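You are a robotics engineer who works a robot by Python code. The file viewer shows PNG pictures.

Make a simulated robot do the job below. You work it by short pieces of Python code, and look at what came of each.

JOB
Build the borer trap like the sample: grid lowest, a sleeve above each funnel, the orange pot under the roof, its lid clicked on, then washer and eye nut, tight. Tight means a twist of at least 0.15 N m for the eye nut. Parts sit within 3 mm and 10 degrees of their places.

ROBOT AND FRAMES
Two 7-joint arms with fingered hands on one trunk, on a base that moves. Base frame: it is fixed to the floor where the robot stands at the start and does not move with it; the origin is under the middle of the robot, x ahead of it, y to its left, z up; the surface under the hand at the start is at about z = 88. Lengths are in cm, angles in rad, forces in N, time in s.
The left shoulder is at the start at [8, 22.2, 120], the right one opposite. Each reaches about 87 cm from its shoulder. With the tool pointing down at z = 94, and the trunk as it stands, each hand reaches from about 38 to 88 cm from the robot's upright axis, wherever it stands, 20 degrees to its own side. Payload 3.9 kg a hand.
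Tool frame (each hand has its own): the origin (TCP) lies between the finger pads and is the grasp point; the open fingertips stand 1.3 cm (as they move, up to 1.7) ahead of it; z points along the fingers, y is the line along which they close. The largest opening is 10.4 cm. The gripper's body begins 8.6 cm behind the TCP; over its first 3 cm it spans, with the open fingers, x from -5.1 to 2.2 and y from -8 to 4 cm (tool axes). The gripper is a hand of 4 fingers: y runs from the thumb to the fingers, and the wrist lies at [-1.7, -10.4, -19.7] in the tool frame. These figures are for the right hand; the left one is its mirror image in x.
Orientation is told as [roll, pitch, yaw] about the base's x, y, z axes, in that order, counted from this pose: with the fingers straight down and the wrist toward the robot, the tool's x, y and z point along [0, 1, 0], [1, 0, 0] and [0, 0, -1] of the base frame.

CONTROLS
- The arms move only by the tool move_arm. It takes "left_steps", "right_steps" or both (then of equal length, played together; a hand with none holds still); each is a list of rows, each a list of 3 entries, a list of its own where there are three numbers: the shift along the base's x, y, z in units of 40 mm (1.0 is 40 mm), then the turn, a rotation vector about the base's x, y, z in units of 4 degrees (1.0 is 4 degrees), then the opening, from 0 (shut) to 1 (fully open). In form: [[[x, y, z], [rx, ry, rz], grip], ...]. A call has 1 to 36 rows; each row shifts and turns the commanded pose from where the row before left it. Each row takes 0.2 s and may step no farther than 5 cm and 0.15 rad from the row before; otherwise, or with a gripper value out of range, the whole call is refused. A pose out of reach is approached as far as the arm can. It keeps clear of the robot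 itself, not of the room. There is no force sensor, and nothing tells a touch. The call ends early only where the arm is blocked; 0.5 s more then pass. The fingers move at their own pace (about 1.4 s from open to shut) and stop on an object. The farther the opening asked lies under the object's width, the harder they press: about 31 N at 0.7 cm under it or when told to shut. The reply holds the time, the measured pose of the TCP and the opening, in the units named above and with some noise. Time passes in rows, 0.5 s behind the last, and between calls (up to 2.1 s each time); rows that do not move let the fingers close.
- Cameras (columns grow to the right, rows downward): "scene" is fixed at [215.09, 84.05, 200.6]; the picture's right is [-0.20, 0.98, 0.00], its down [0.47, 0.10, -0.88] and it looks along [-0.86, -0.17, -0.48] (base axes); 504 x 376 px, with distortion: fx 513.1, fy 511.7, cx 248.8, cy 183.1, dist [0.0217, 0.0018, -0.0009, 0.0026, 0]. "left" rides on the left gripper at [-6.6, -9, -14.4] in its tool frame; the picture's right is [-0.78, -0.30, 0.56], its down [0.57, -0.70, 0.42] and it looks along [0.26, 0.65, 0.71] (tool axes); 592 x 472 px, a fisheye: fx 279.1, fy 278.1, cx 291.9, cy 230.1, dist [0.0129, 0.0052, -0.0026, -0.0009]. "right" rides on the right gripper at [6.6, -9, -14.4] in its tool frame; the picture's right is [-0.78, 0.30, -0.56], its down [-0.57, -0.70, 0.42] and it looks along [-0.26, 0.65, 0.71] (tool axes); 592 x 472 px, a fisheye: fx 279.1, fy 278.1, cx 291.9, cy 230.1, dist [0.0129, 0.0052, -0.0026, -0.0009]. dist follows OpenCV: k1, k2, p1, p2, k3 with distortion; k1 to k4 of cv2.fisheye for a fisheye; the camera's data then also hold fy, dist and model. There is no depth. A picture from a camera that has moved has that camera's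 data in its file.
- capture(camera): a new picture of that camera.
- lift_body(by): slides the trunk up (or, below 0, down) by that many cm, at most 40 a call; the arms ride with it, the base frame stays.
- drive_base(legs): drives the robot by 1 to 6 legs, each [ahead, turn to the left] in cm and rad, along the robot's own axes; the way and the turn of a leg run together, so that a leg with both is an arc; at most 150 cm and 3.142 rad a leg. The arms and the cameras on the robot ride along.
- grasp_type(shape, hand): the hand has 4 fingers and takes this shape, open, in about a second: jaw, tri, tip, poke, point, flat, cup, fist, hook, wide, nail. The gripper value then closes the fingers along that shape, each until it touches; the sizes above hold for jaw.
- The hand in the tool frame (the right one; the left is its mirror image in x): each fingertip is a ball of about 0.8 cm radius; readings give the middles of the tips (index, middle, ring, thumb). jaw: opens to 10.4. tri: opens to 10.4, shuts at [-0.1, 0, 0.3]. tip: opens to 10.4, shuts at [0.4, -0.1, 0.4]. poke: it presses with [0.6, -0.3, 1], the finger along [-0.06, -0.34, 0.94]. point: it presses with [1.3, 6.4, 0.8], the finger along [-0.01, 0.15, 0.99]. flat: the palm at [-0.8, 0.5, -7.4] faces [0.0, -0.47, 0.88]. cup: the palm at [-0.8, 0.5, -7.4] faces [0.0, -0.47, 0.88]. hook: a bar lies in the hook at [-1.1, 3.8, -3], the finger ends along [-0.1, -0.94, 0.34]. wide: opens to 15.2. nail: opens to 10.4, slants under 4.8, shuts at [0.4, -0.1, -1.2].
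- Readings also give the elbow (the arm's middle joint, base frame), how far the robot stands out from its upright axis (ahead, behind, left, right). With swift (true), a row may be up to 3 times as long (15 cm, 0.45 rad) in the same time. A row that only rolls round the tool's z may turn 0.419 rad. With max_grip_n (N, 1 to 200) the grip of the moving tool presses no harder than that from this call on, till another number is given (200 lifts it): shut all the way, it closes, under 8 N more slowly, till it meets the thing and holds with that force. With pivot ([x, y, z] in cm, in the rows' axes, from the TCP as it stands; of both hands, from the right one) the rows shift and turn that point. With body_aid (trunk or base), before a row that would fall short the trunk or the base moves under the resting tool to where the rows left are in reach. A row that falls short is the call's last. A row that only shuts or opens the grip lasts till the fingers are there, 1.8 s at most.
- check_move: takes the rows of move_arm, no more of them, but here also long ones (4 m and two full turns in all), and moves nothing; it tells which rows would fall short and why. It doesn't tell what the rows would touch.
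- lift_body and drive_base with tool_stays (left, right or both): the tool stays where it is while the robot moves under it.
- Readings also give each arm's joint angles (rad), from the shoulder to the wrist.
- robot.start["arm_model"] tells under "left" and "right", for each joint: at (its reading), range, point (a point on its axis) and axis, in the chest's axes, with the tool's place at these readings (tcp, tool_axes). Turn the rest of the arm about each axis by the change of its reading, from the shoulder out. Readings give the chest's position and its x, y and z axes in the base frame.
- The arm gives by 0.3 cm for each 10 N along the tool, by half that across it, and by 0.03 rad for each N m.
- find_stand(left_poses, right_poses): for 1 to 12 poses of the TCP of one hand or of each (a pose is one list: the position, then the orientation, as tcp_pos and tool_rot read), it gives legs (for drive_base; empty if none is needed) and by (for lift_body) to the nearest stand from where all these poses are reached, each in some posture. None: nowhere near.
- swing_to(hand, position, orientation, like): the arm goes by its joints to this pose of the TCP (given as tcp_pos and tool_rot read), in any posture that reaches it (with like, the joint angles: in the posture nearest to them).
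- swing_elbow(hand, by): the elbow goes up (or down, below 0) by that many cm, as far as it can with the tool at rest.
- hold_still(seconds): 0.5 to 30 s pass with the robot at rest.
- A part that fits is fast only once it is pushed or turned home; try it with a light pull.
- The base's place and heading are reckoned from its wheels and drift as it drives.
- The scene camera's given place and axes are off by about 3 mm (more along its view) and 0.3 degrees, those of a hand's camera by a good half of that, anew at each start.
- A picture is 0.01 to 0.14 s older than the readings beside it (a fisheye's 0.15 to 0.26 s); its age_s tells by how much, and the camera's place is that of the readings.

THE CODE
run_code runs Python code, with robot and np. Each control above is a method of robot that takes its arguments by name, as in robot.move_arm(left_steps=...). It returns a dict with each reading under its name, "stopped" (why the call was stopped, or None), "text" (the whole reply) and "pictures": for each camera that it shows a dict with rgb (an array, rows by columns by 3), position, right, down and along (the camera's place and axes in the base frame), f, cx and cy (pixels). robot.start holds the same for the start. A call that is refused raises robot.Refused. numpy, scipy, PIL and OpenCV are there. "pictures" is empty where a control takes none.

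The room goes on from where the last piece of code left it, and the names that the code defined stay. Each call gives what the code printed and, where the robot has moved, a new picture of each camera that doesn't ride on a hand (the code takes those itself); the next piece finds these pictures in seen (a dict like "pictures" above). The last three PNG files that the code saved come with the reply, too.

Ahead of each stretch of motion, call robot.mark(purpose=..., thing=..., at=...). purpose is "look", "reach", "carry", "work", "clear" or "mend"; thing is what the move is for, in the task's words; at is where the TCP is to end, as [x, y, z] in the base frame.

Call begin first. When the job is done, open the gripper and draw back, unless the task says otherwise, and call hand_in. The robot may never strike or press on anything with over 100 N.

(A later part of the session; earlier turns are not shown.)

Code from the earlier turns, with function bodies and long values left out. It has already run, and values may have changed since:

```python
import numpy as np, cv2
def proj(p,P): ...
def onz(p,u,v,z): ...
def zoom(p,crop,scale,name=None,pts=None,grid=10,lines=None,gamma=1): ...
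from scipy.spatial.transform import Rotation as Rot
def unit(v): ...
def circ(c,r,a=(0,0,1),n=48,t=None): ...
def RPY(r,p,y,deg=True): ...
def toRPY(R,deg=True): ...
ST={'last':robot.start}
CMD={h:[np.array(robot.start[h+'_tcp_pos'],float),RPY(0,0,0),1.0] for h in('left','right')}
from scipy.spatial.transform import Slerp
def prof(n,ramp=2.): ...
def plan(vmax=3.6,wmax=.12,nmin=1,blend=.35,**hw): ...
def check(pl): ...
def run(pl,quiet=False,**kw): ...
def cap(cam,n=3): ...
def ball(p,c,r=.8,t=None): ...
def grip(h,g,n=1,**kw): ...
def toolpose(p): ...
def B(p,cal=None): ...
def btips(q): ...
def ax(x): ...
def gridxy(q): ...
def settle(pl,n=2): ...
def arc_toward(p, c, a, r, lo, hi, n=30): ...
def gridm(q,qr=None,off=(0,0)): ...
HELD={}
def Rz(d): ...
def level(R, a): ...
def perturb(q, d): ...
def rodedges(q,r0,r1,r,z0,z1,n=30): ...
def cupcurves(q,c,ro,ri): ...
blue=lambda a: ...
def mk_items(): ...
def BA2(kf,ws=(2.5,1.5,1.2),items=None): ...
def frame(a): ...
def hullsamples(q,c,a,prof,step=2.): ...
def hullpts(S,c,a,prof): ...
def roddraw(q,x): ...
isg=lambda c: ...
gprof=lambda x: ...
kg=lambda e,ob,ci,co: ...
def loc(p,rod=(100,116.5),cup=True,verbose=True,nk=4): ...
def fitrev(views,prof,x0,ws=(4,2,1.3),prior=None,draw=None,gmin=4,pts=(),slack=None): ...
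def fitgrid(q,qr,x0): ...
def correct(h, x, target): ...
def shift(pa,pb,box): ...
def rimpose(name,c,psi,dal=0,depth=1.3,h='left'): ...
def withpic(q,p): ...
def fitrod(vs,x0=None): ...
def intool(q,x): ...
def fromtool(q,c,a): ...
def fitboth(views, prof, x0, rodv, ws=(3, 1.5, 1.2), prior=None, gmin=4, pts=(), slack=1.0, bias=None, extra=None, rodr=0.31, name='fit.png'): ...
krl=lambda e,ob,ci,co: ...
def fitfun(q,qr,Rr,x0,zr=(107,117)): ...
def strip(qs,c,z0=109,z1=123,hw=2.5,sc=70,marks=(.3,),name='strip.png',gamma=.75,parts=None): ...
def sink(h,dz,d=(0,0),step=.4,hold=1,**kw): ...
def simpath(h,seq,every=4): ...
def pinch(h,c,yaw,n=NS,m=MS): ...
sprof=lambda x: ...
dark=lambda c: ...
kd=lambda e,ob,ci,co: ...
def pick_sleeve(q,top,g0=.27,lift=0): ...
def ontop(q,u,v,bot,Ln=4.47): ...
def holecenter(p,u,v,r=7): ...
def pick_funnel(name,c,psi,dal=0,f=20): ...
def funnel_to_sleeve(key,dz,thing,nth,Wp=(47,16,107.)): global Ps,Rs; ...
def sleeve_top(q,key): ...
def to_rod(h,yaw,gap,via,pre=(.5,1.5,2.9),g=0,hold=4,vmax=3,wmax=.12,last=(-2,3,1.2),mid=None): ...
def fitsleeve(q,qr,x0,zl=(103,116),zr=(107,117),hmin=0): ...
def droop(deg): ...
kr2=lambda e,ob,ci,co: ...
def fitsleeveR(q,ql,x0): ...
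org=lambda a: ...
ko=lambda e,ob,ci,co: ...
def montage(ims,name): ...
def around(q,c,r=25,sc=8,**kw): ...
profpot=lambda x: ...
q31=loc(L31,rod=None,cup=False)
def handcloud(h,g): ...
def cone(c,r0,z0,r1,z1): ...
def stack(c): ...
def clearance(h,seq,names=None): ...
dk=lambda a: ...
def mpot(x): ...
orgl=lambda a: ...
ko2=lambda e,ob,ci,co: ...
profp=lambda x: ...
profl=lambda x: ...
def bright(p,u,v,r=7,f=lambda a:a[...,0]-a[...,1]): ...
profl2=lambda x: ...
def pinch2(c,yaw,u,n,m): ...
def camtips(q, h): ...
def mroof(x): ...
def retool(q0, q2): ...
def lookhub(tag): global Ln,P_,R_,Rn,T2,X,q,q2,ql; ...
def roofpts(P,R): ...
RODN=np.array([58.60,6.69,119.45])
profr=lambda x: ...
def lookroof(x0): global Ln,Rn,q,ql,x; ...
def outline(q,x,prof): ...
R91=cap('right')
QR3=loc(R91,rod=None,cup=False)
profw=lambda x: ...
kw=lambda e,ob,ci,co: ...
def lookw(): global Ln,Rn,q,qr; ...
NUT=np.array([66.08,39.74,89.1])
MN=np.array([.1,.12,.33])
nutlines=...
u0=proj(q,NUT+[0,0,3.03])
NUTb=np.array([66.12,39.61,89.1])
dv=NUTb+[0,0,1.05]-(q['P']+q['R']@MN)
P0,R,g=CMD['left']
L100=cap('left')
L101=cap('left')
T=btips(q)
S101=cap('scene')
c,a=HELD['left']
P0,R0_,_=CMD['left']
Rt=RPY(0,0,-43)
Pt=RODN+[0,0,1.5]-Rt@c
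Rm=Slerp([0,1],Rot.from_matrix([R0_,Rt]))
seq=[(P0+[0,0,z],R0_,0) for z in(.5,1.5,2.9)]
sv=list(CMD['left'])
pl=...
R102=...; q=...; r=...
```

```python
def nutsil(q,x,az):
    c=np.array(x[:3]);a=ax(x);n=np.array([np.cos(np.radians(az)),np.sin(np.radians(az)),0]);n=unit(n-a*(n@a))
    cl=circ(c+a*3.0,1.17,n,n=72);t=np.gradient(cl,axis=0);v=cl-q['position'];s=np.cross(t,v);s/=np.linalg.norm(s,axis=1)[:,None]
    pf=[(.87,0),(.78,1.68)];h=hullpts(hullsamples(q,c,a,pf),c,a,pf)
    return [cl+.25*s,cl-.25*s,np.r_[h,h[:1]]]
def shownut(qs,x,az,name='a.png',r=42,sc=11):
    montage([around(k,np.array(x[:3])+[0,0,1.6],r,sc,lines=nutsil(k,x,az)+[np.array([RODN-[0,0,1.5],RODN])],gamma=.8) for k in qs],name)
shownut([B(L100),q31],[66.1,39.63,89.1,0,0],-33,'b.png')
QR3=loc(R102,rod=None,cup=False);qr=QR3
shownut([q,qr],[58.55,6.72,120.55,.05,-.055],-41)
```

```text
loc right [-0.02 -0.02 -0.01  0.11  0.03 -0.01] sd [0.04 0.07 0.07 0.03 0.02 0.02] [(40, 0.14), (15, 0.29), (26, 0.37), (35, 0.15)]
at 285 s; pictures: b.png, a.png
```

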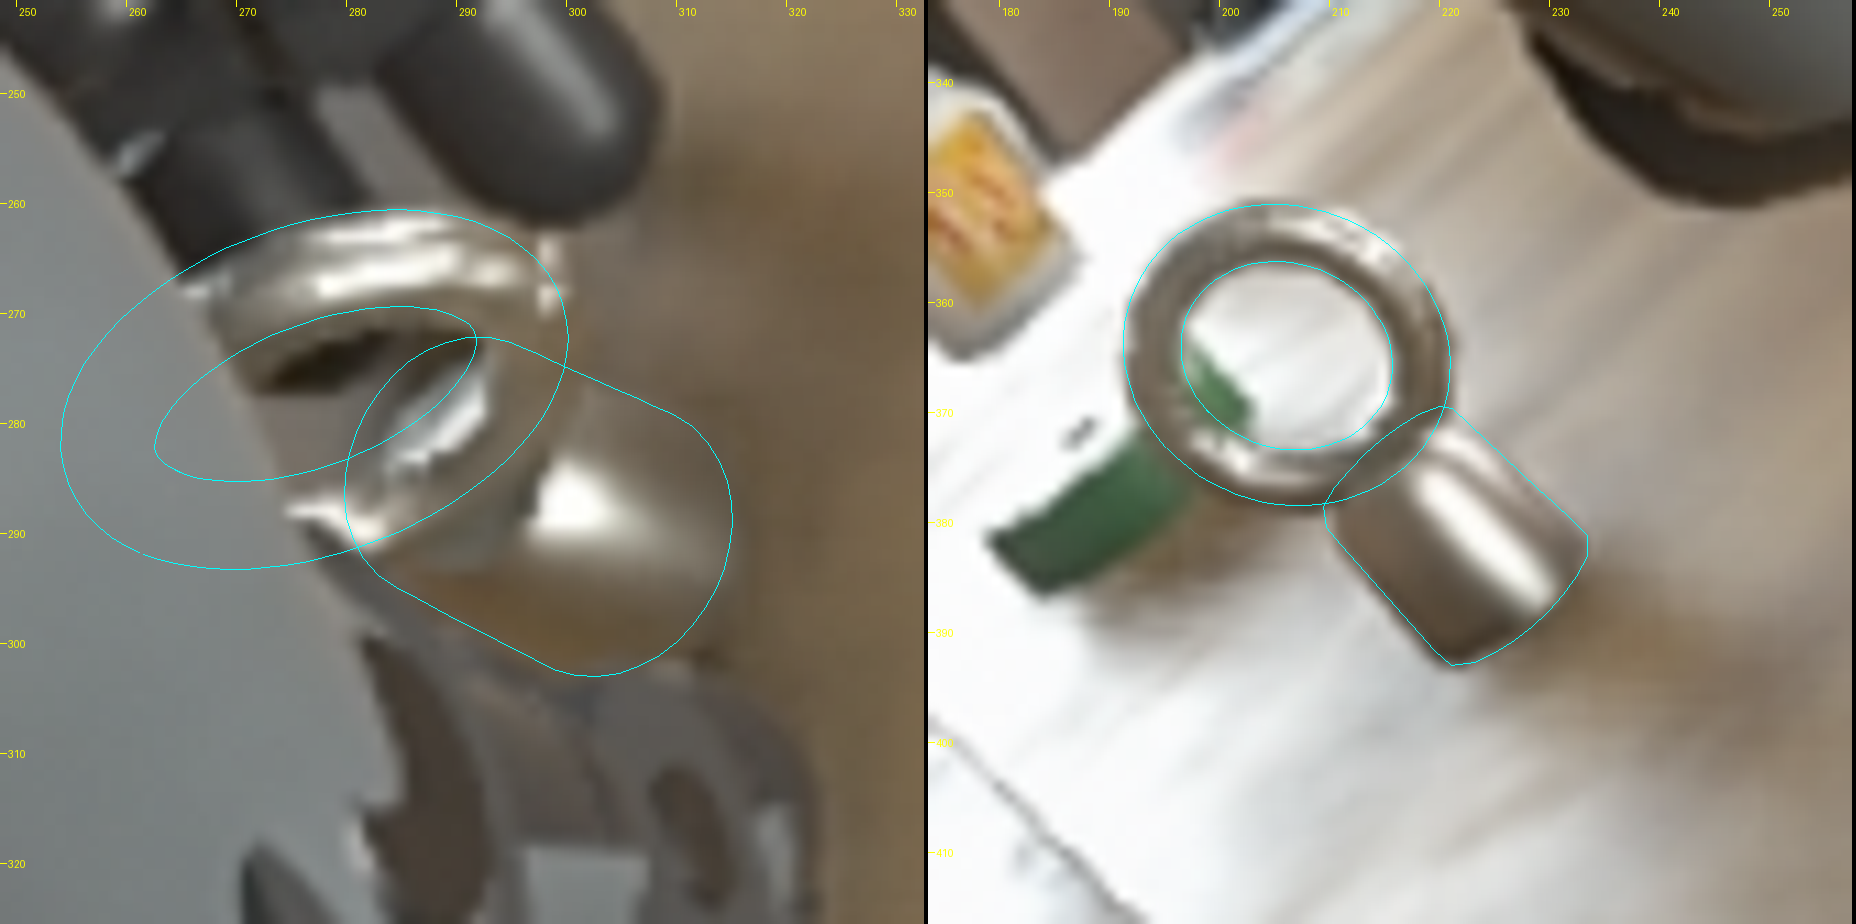

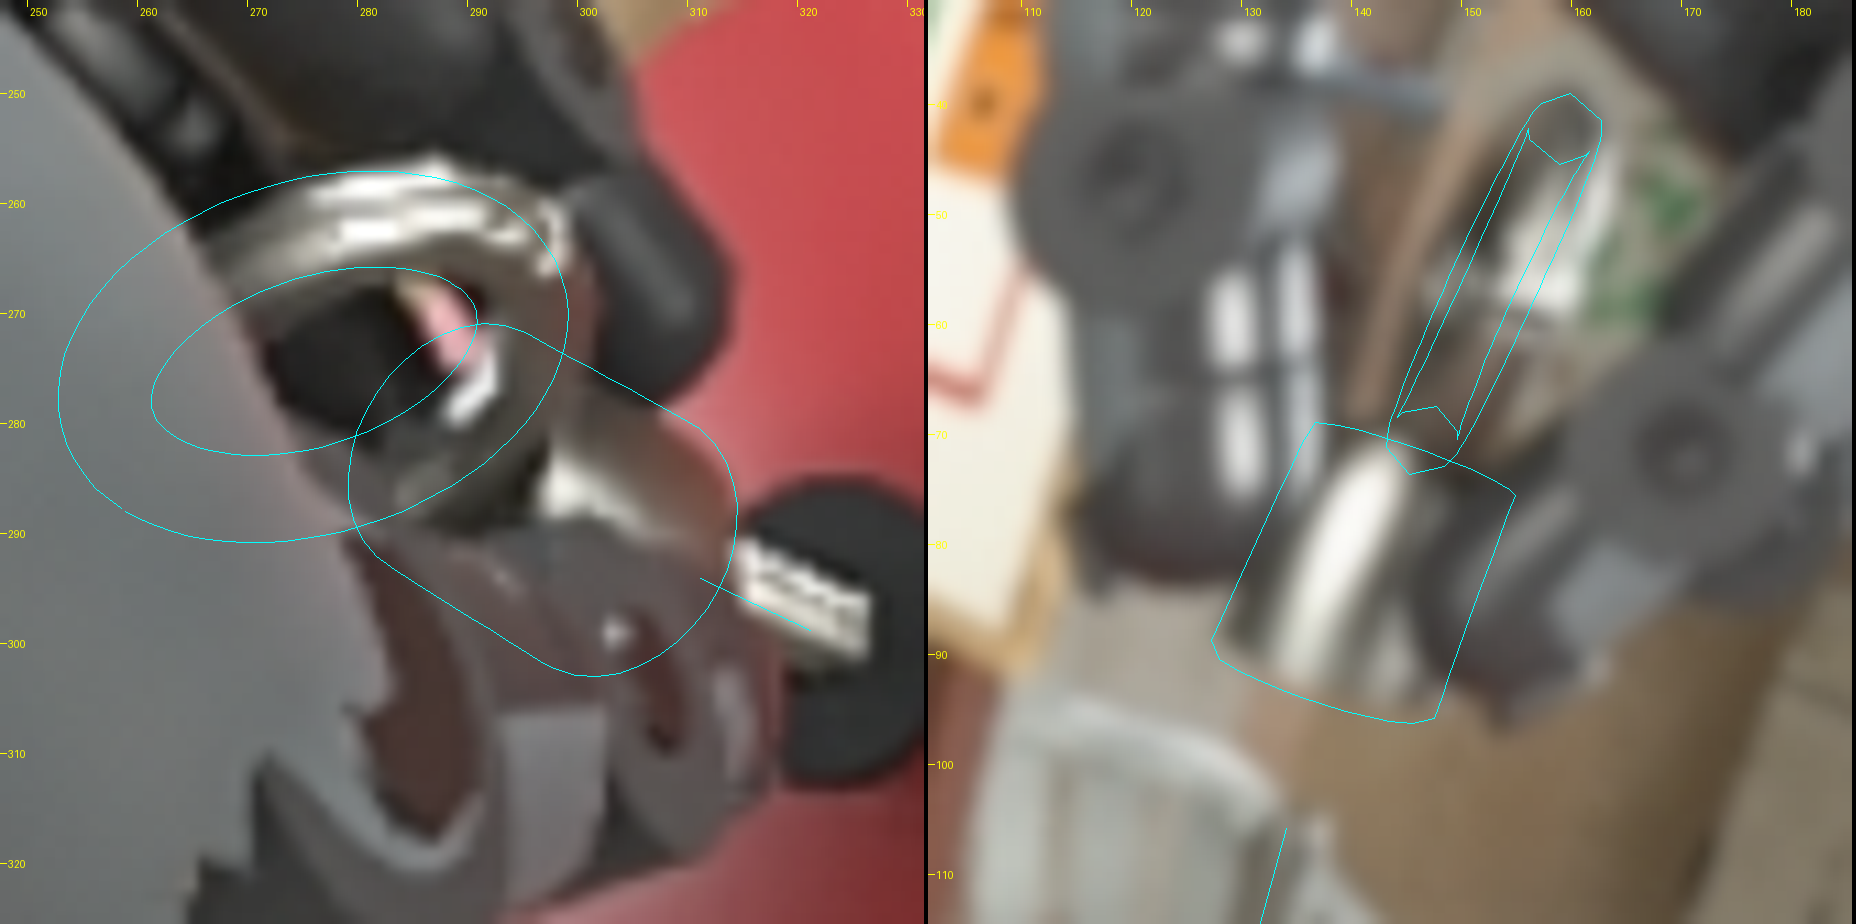

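```python
xc=np.array([58.58,6.69,120.6,.05,-.055])
Pc,Rc=correct('left',xc,[58.62,6.64,119.85]);P0,R0_,_=CMD['left'];print(Pc-P0)
sl=Slerp([0,1],Rot.from_matrix([R0_,Rc]))
r=run({'left':[(np.r_[P0[:2]+(Pc[:2]-P0[:2])*min(1,s*1.3),P0[2]+(Pc[2]-P0[2])*s],sl(min(1,1.3*s)).as_matrix(),0) for s in(.3,.65,1,1,1,1)]})
def lookn(x,az):
    global q,qr,Rn,Ln
    Rn=cap('right');Ln=cap('left');q=loc(Ln,rod=None,cup=False);qr=withpic(QR3,Rn);print(ST['last']['left_fingertips'],shift(R102,Rn,(150,380,330,450)))
    strip([q,qr],RODN,115,126,2.5,sc=90,marks=(.3,.88,1.1));shownut([q,qr],x,az)
lookn([58.62,6.64,119.85,0,0],-43);R103,L103=Rn,Ln
```

```text
[-0.03  0.02 -0.75]
left t 286.1 pos [ 58.45   6.67 121.22] rpy [ -0.34  -4.01 -43.26] w 0.63 err [-0.01  0.01 -0.41] [ 0.16  0.16 -0.27] q [ 1.28  0.99 -0.62  1.89  1.45 -1.42  0.38]
loc left [ 0.09  0.04  0.04 -0.03  0.06  0.09] sd [0.02 0.02 0.02 0.01 0.01 0.01] [(49, 0.27), (118, 0.11), (63, 0.3), (71, 0.15), (26, 0.27)]
[[-0.87, 0.91, 0.58], [1.05, 0.96, 0.43], [3.04, -0.47, -6.43], [-0.05, -1.52, 0.21]] [-0.1  -0.04]
at 286 s; pictures: scene, strip.png, a.png
```

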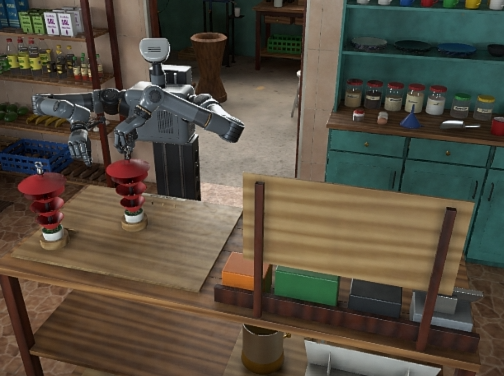

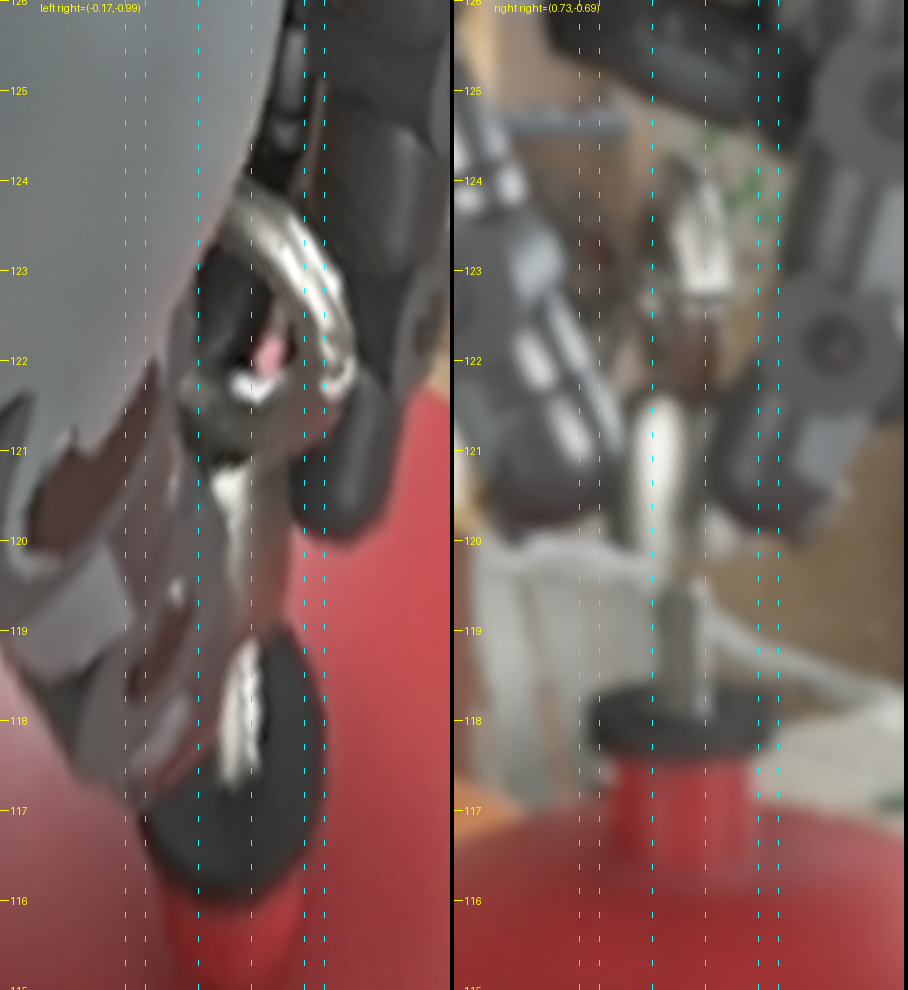

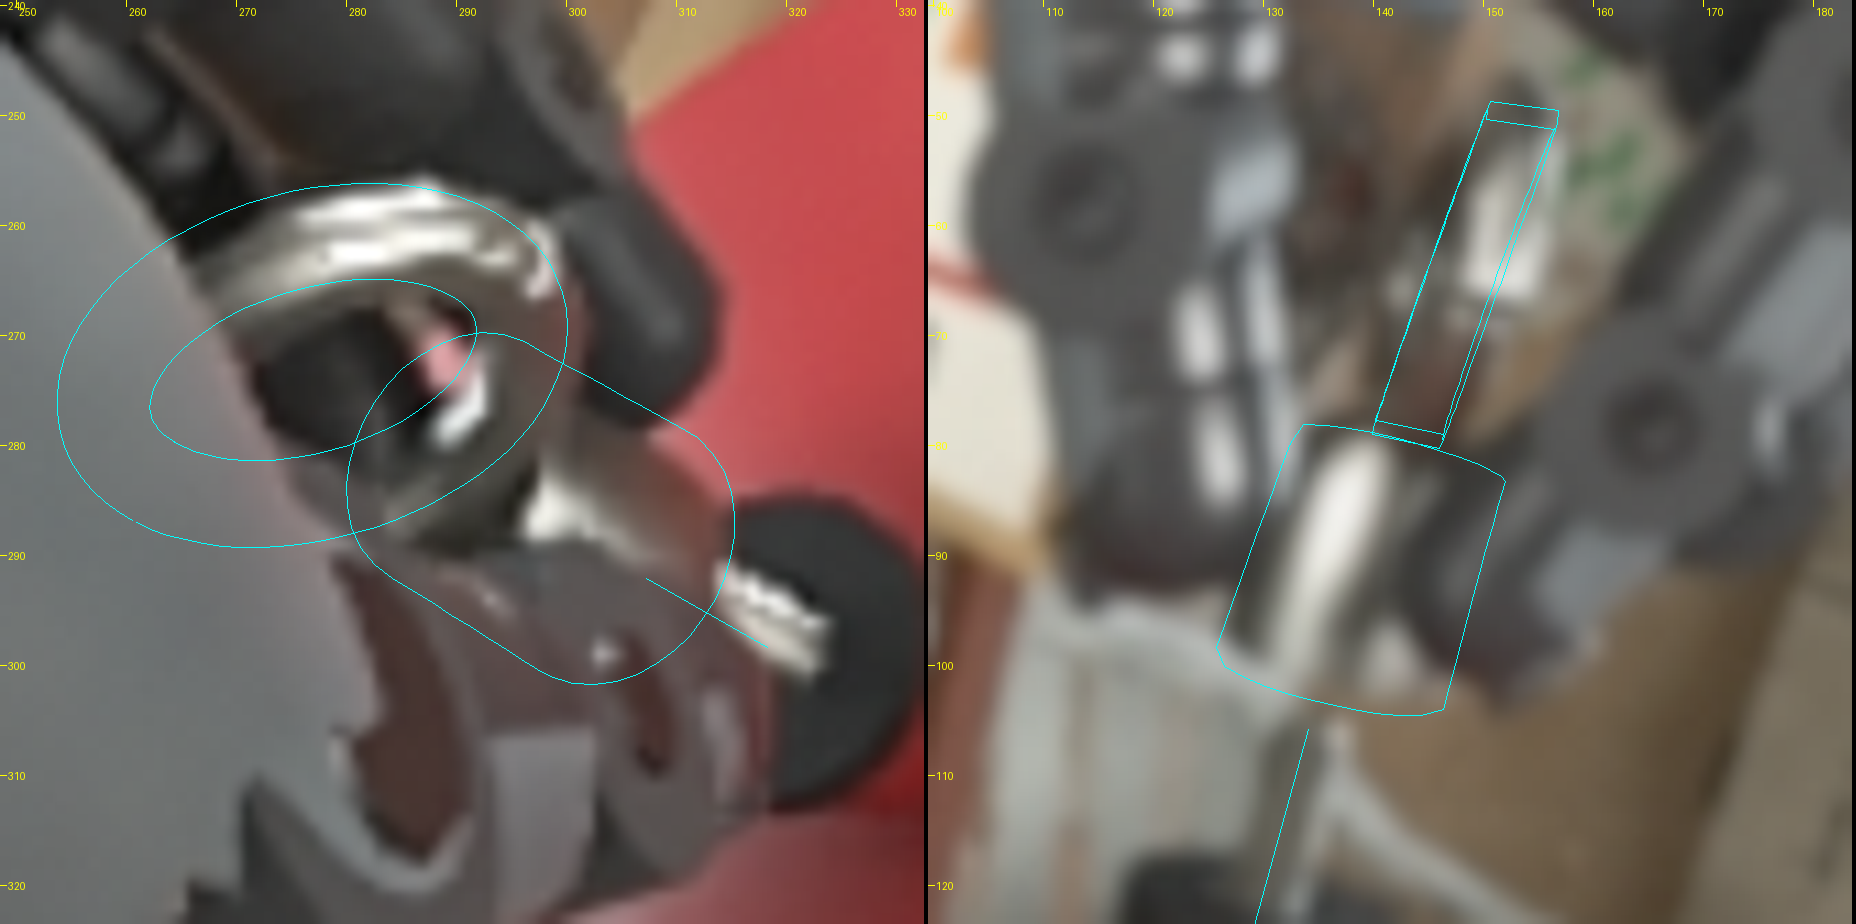

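```python
r=sink('left',.95,(-.03,-.05),step=.24,hold=2)
lookn([58.62,6.63,118.95,0,0],-43);R104,L104=Rn,Ln
```

```text
left t 287.4 pos [ 58.43   6.67 120.27] rpy [ -0.34  -3.9  -43.2 ] w 0.63 err [ 0.    0.06 -0.41] [ 0.23  0.24 -0.21] q [ 1.25  0.99 -0.64  1.92  1.43 -1.4   0.39]
loc left [ 0.04  0.08  0.04 -0.06 -0.03 -0.04] sd [0.02 0.02 0.02 0.01 0.01 0.01] [(49, 0.24), (96, 0.1), (58, 0.3), (79, 0.15), (28, 0.18)]
[[-0.87, 0.91, 0.58], [1.05, 0.96, 0.43], [3.04, -0.47, -6.43], [-0.05, -1.52, 0.21]] [-0.28  0.05]
at 287 s; pictures: scene, strip.png, a.png
```

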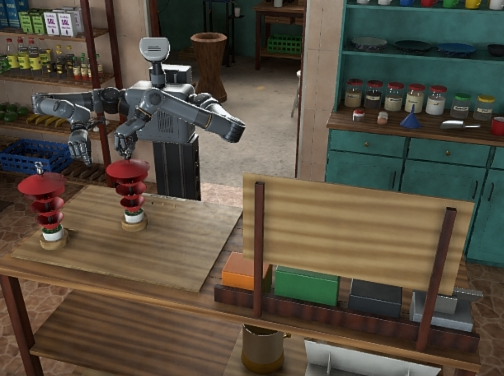

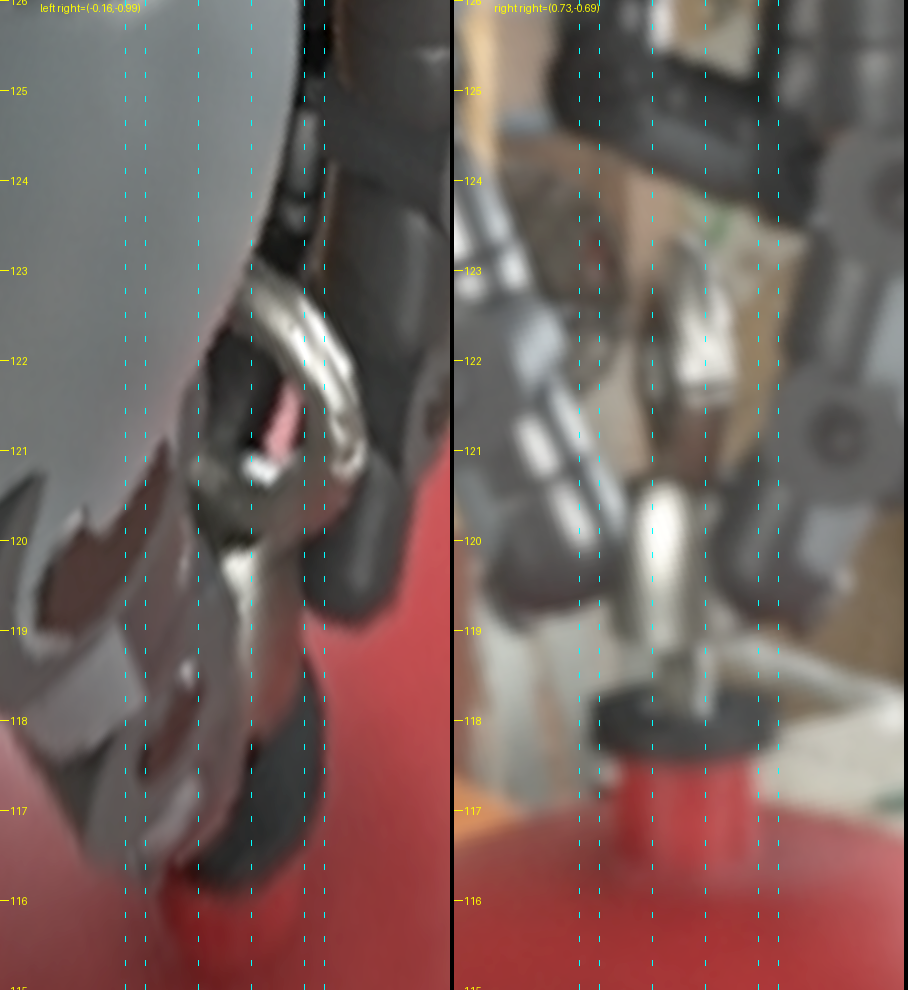

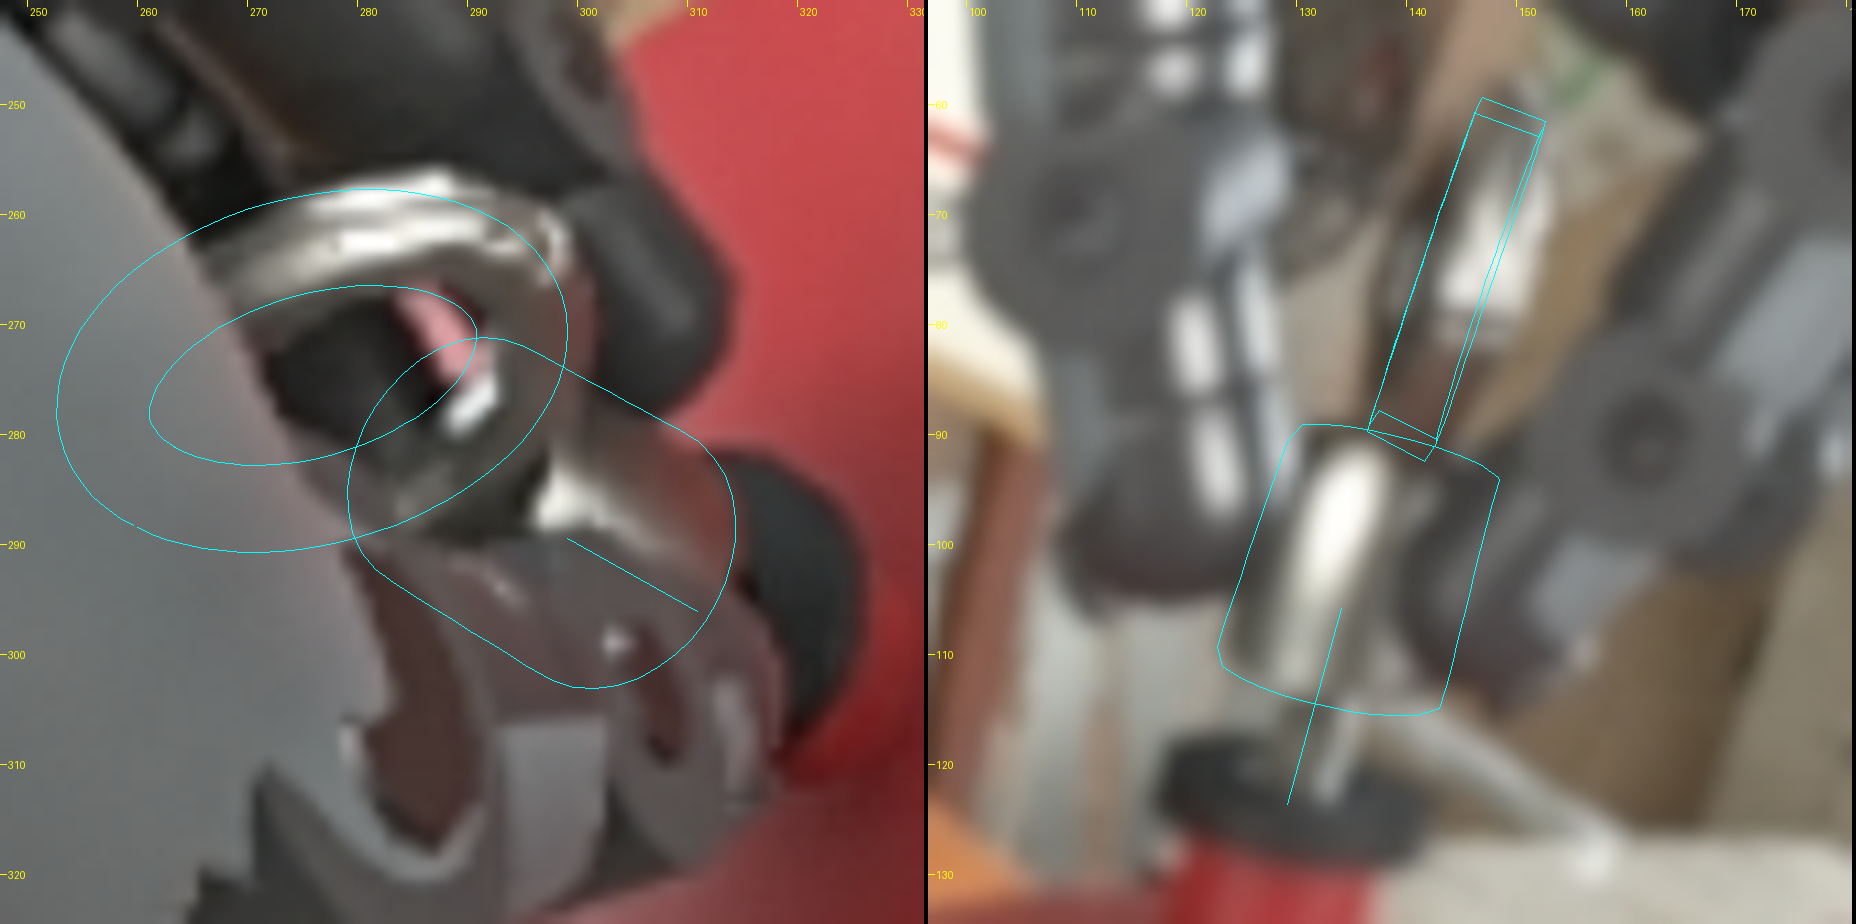

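```python
r=sink('left',.6,(0,.02),step=.2,hold=2)
lookn([58.65,6.62,118.45,0,0],-43);R105,L105=Rn,Ln
```

```text
left t 288.5 pos [ 58.42   6.67 119.84] rpy [ -0.11  -4.13 -43.14] w 0.63 err [-0.01  0.04 -0.24] [ 0.25 -0.08 -0.14] q [ 1.24  1.   -0.64  1.93  1.42 -1.39  0.39]
loc left [-0.03  0.06  0.07 -0.06  0.07 -0.02] sd [0.02 0.02 0.02 0.01 0.01 0.01] [(46, 0.29), (87, 0.08), (59, 0.3), (67, 0.11), (31, 0.2)]
[[-0.87, 0.91, 0.58], [1.05, 0.96, 0.43], [3.04, -0.47, -6.43], [0.0, -1.45, 0.29]] [-0.1  -0.11]
at 289 s; pictures: scene, strip.png, a.png
```

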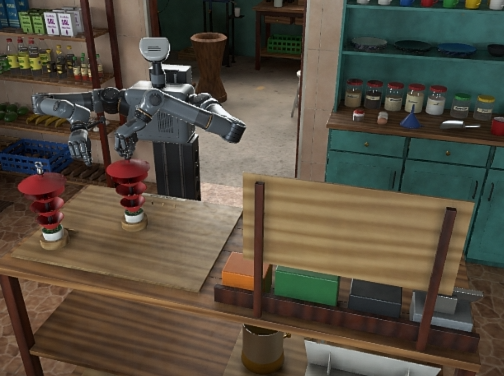

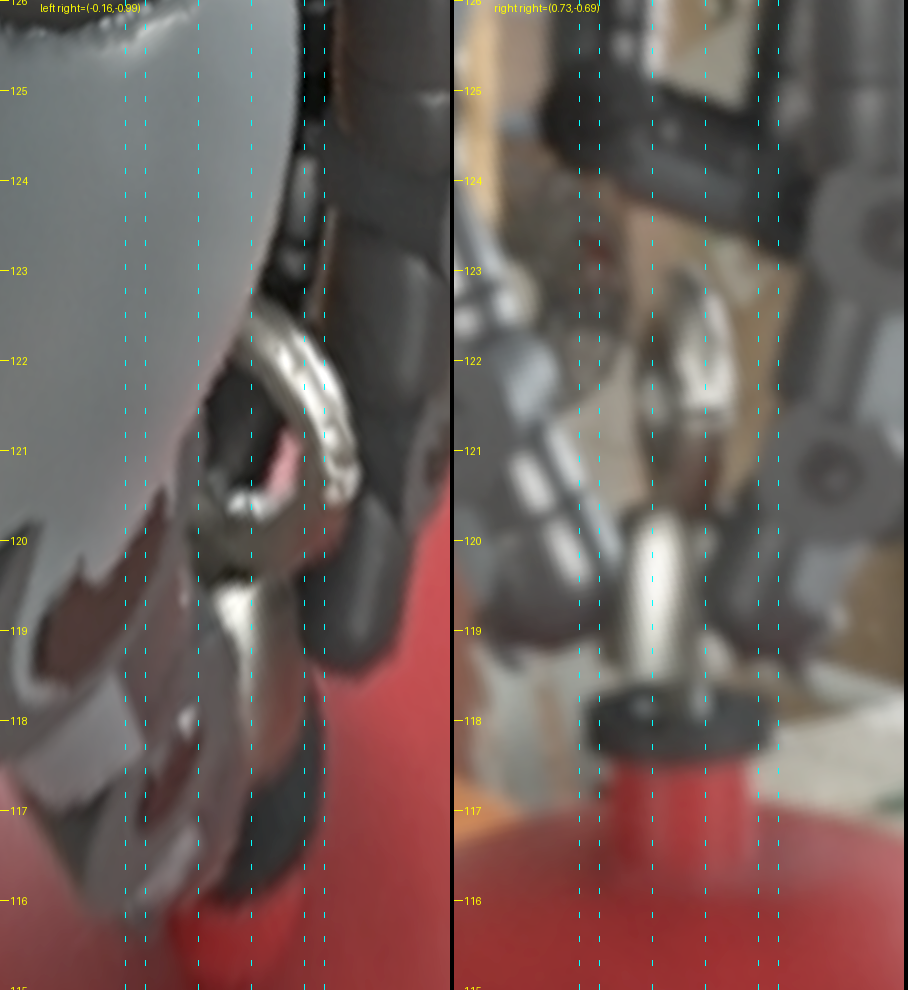

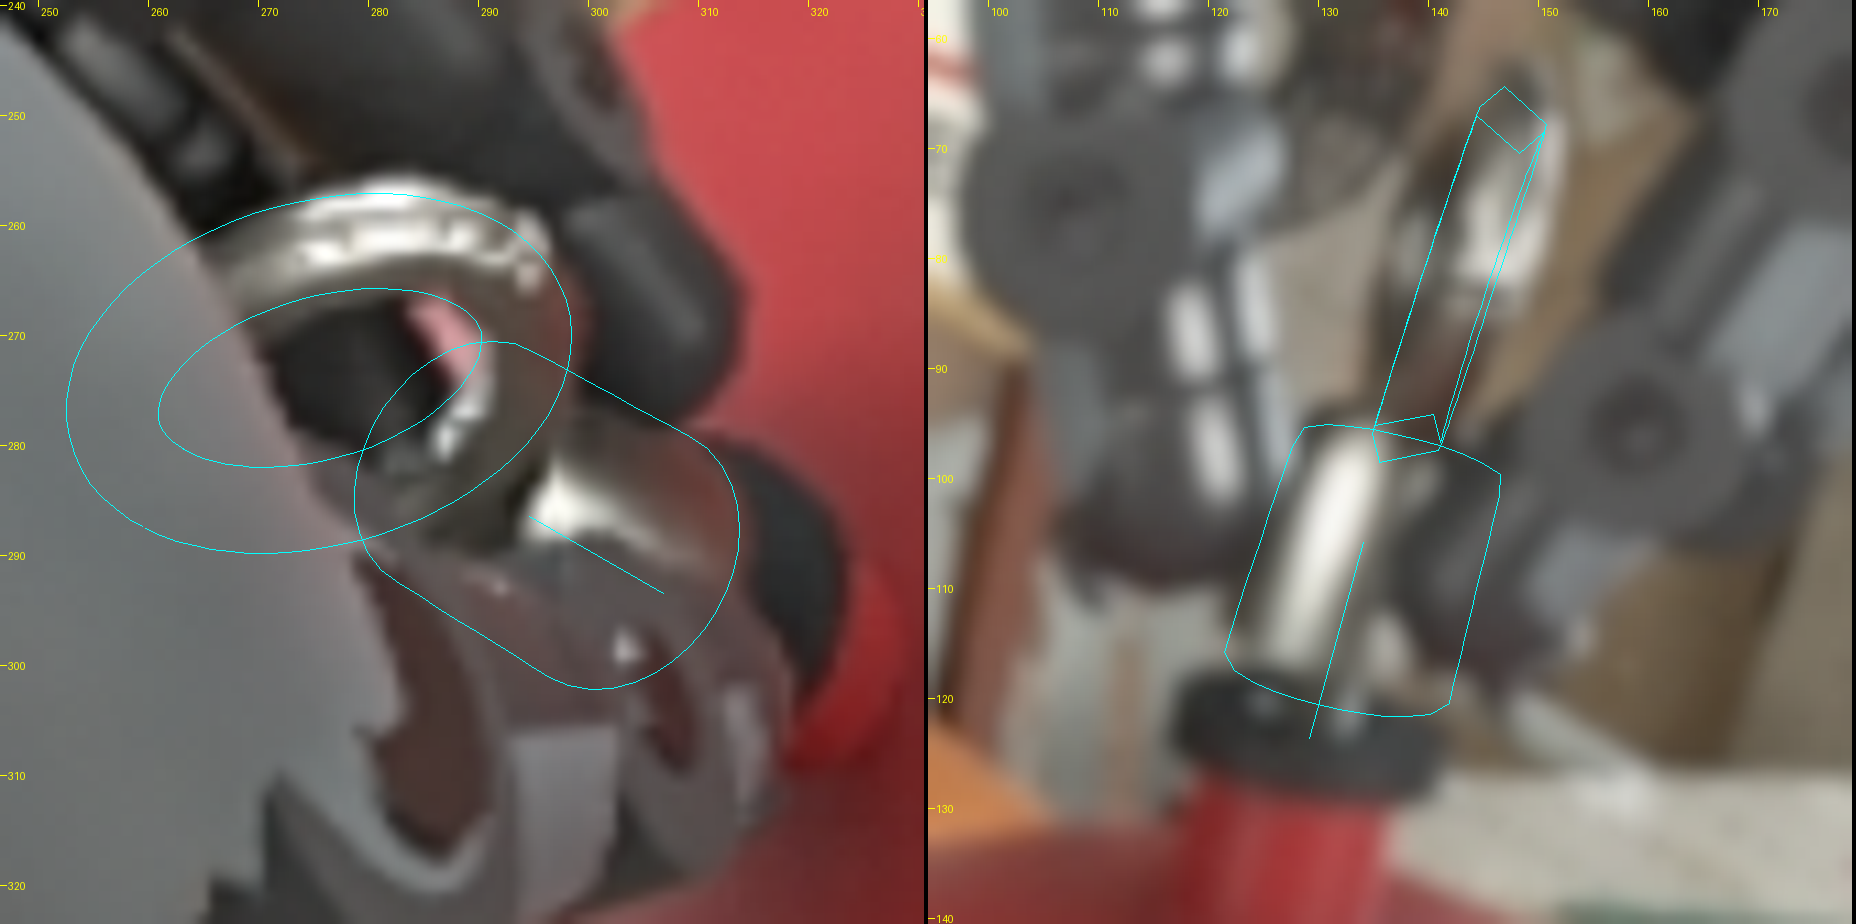

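```python
P_,R_=retool(B(L105),q);print(P_,toRPY(R_))
def turnseq(deg,dz,axis,g=0,wmax=.125,hold=2):
    P0,R0_,_=CMD['left'];n=1
    while prof(n)[1]<abs(np.radians(deg))/wmax:n+=1
    out=[]
    for s in prof(n)[0]:
        Q=Rz(deg*s);out.append((np.r_[axis[:2],0]+Q@(P0-np.r_[axis[:2],0])+[0,0,dz*s],Q@R0_,g))
    return out+[out[-1]]*hold
axc=CMD['left'][0]+(np.array([58.62,6.64,0])-P_);print(axc)
pl={'left':turnseq(-72,-.12,axc)};r=check(pl)
if 'every row' in r['text']:
    robot.mark(purpose='work',thing='eye nut',at=[float(v) for v in pl['left'][-1][0]])
    r=run(pl)
    lookn([58.62,6.64,118.55,0,0],-115);R106,L106=Rn,Ln
    montage([zoom(withpic(QR3,k),(40,200,190,390),5,gamma=.7) for k in(R105,R106)],'b.png')
```

```text
[ 58.28   6.7  119.97] [ -0.31  -4.15 -43.13]
[58.77  6.57  0.12]
rows 15 every row is in reach
left fingertips at the last pose, as now bent (base frame): [[57.6, 6.4, 119.3], [59.2, 5.5, 119.4], [61.8, 6.5, 126.0], [59.3, 8.1, 119.3]]
left t 291.9 pos [ 58.6    6.93 120.04] rpy [  -0.17   -4.07 -115.05] w 0.63 err [-0.12  0.02  0.08] [ 0.07 -0.23 -0.05] q [ 1.44  0.67 -0.56  1.18  1.99 -1.88 -0.98]
loc left [ 0.15 -0.12 -0.02 -0.01  0.12 -0.02] sd [0.04 0.05 0.05 0.05 0.03 0.03] [(113, 0.12), (13, 0.17), (13, 1.25)]
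[[-0.82, 0.96, 0.44], [1.14, 1.03, 0.28], [3.04, -0.47, -6.43], [0.0, -1.45, 0.29]] [-0.1  -0.24]
at 292 s; pictures: scene, strip.png, a.png, b.png
```

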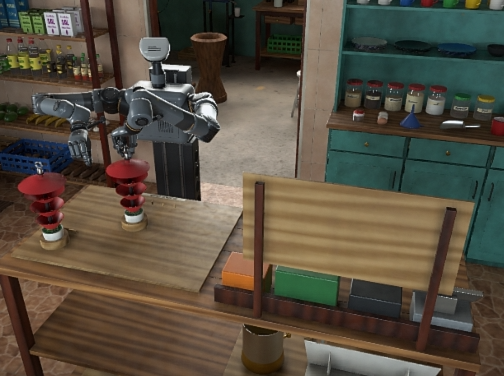

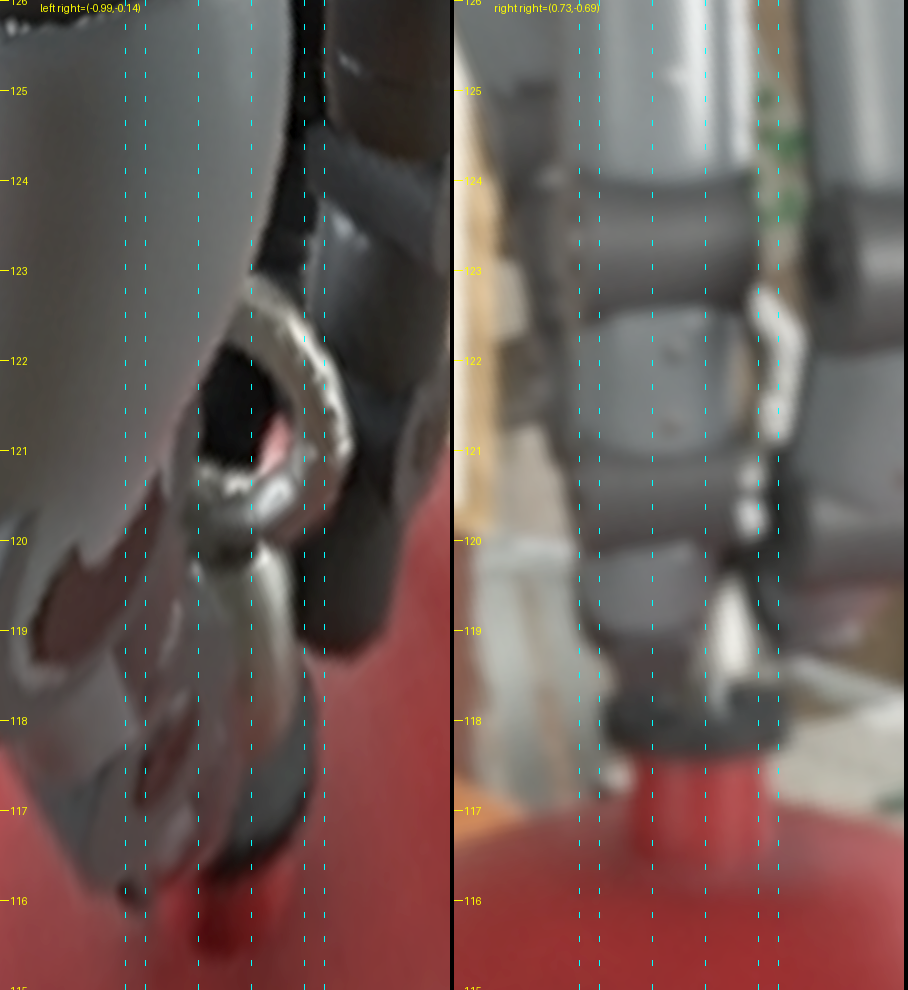

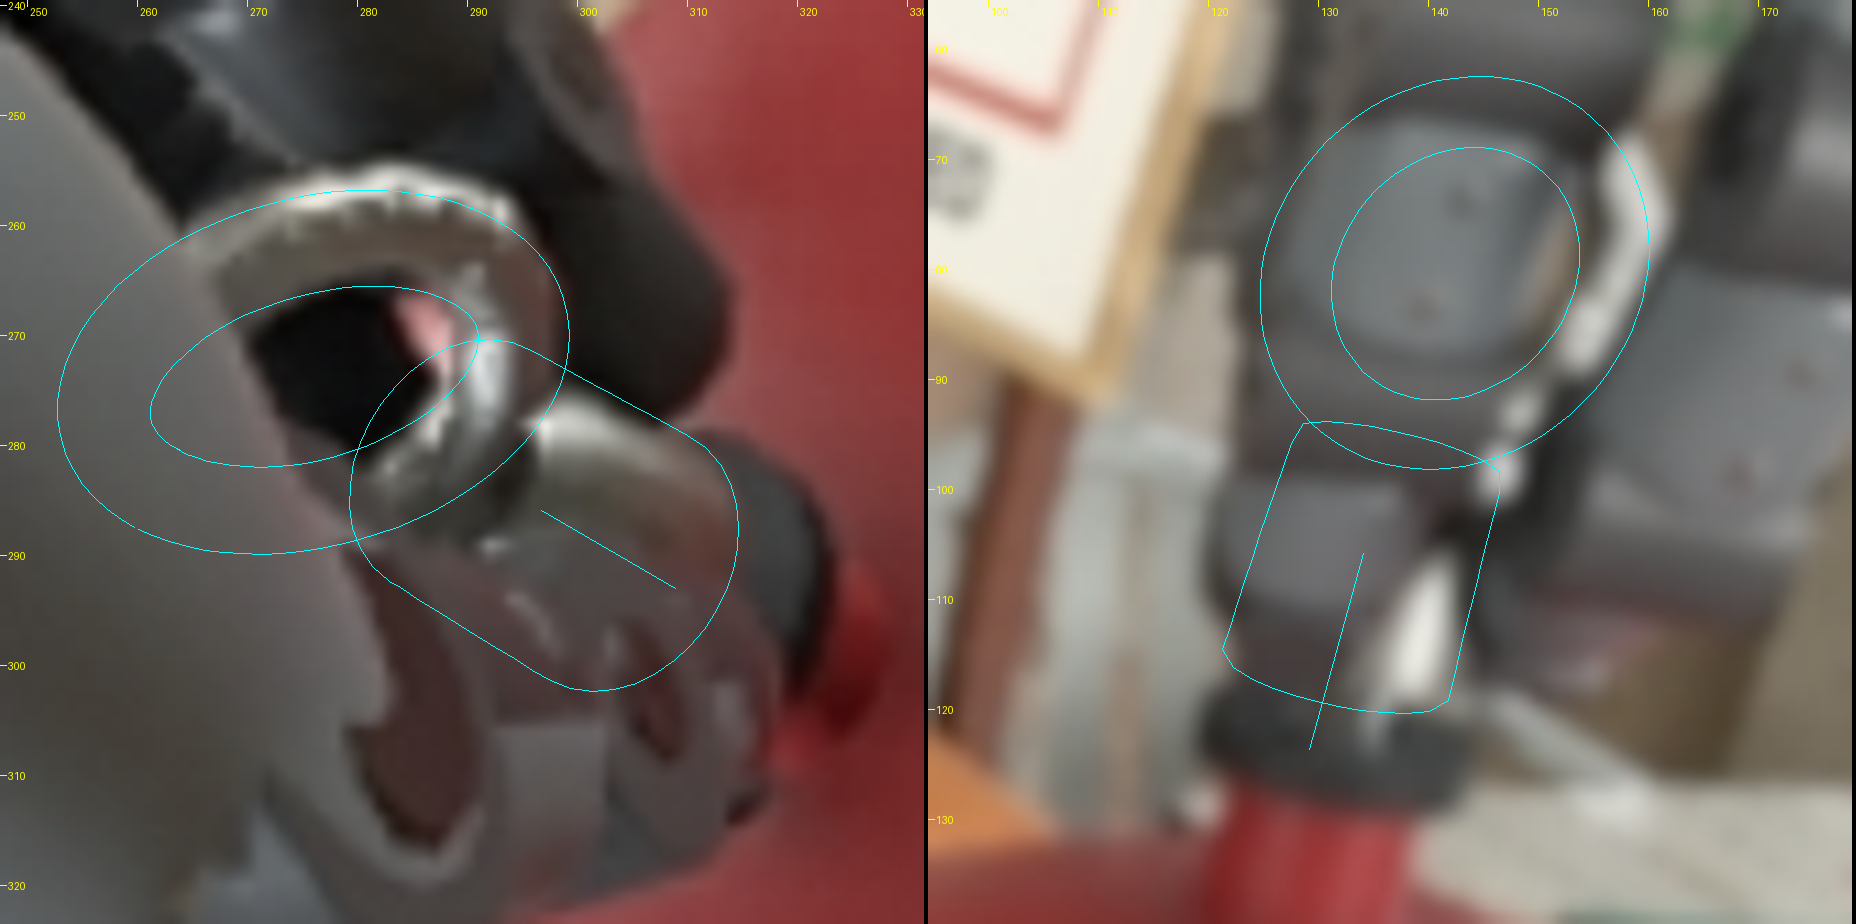

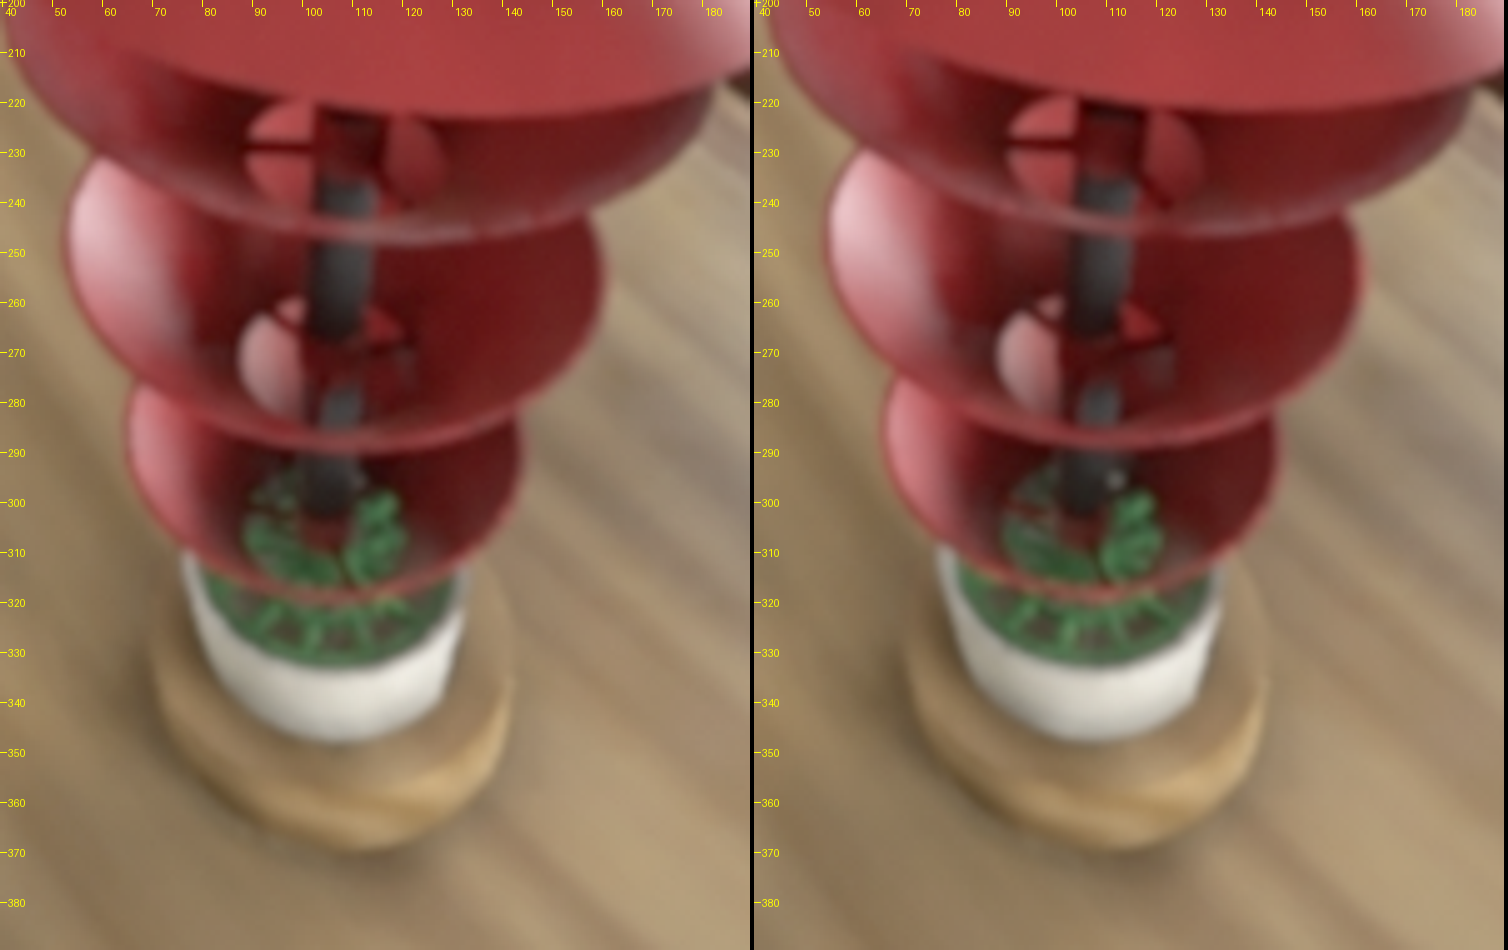

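```python
AX=np.array([58.64,6.62,0.]);MG=np.array([.08,-.02,0])
def gpose(yaw,z,ax_=None):
    R=RPY(0,0,yaw);return np.r_[(AX if ax_ is None else ax_)[:2],z]-R@MG,R
def backseq(y0,y1,z,g=.33,wmax=.14,hold=1):
    P0,R0_,_=CMD['left'];Ps,Rs=gpose(y0,z);dP=P0-Ps;dR=Rot.from_matrix(Rs.T@R0_).as_rotvec();n=1
    while prof(n)[1]<abs(np.radians(y1-y0))/wmax:n+=1
    out=[]
    for s in prof(n)[0]:
        P,R=gpose(y0+(y1-y0)*s,z);k=max(0,1-2*s);out.append((P+dP*k,R@Rot.from_rotvec(dR*k).as_matrix(),g))
    return out+[out[-1]]*hold
P,R,_=CMD['left']
robot.mark(purpose='reach',thing='eye nut',at=[58.6,6.6,119.9])
r=run({'left':[(P+[0,0,.15],R,0),(P+[0,0,.2],R,.33)]})
pl={'left':backseq(-115,35,120.1,hold=2)};r=check(pl)
if 'every row' in r['text']:
    r=run(pl)
    R107=cap('right');L107=cap('left');q=B(L107);qr=withpic(QR3,R107);print(r['left_fingertips'],shift(R102,R107,(150,380,330,450)))
    strip([q,qr],RODN,115,126,2.5,sc=90,marks=(.3,.88,1.1));shownut([q,qr],[58.62,6.64,118.6,0,0],-115)
```

```text
left t 293.7 pos [ 58.78   6.99 119.84] rpy [  -0.29   -4.07 -114.94] w 3.46 err [ 0.06  0.08 -0.32] [ 0.12 -0.13  0.06] q [ 1.44  0.66 -0.56  1.18  1.99 -1.88 -0.98]
rows 23 every row is in reach
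left fingertips at the last pose, as now bent (base frame): [[61.2, 7.2, 119.4], [60.1, 8.9, 119.4], [56.4, 8.6, 125.2], [56.5, 5.1, 119.5]]
left t 298.4 pos [ 58.68   6.54 119.85] rpy [ 0.    0.23 34.89] w 3.46 err [-0.02 -0.03 -0.25] [-0.13  0.19 -0.11] q [ 1.75  0.88 -1.2   1.82  1.3  -1.89  1.82]
[[-0.89, 2.54, 0.45], [1.1, 2.52, 0.45], [3.07, -0.64, -5.35], [-0.05, -2.58, 0.31]] [-0.12 -0.05]
at 298 s; pictures: scene, strip.png, a.png
```

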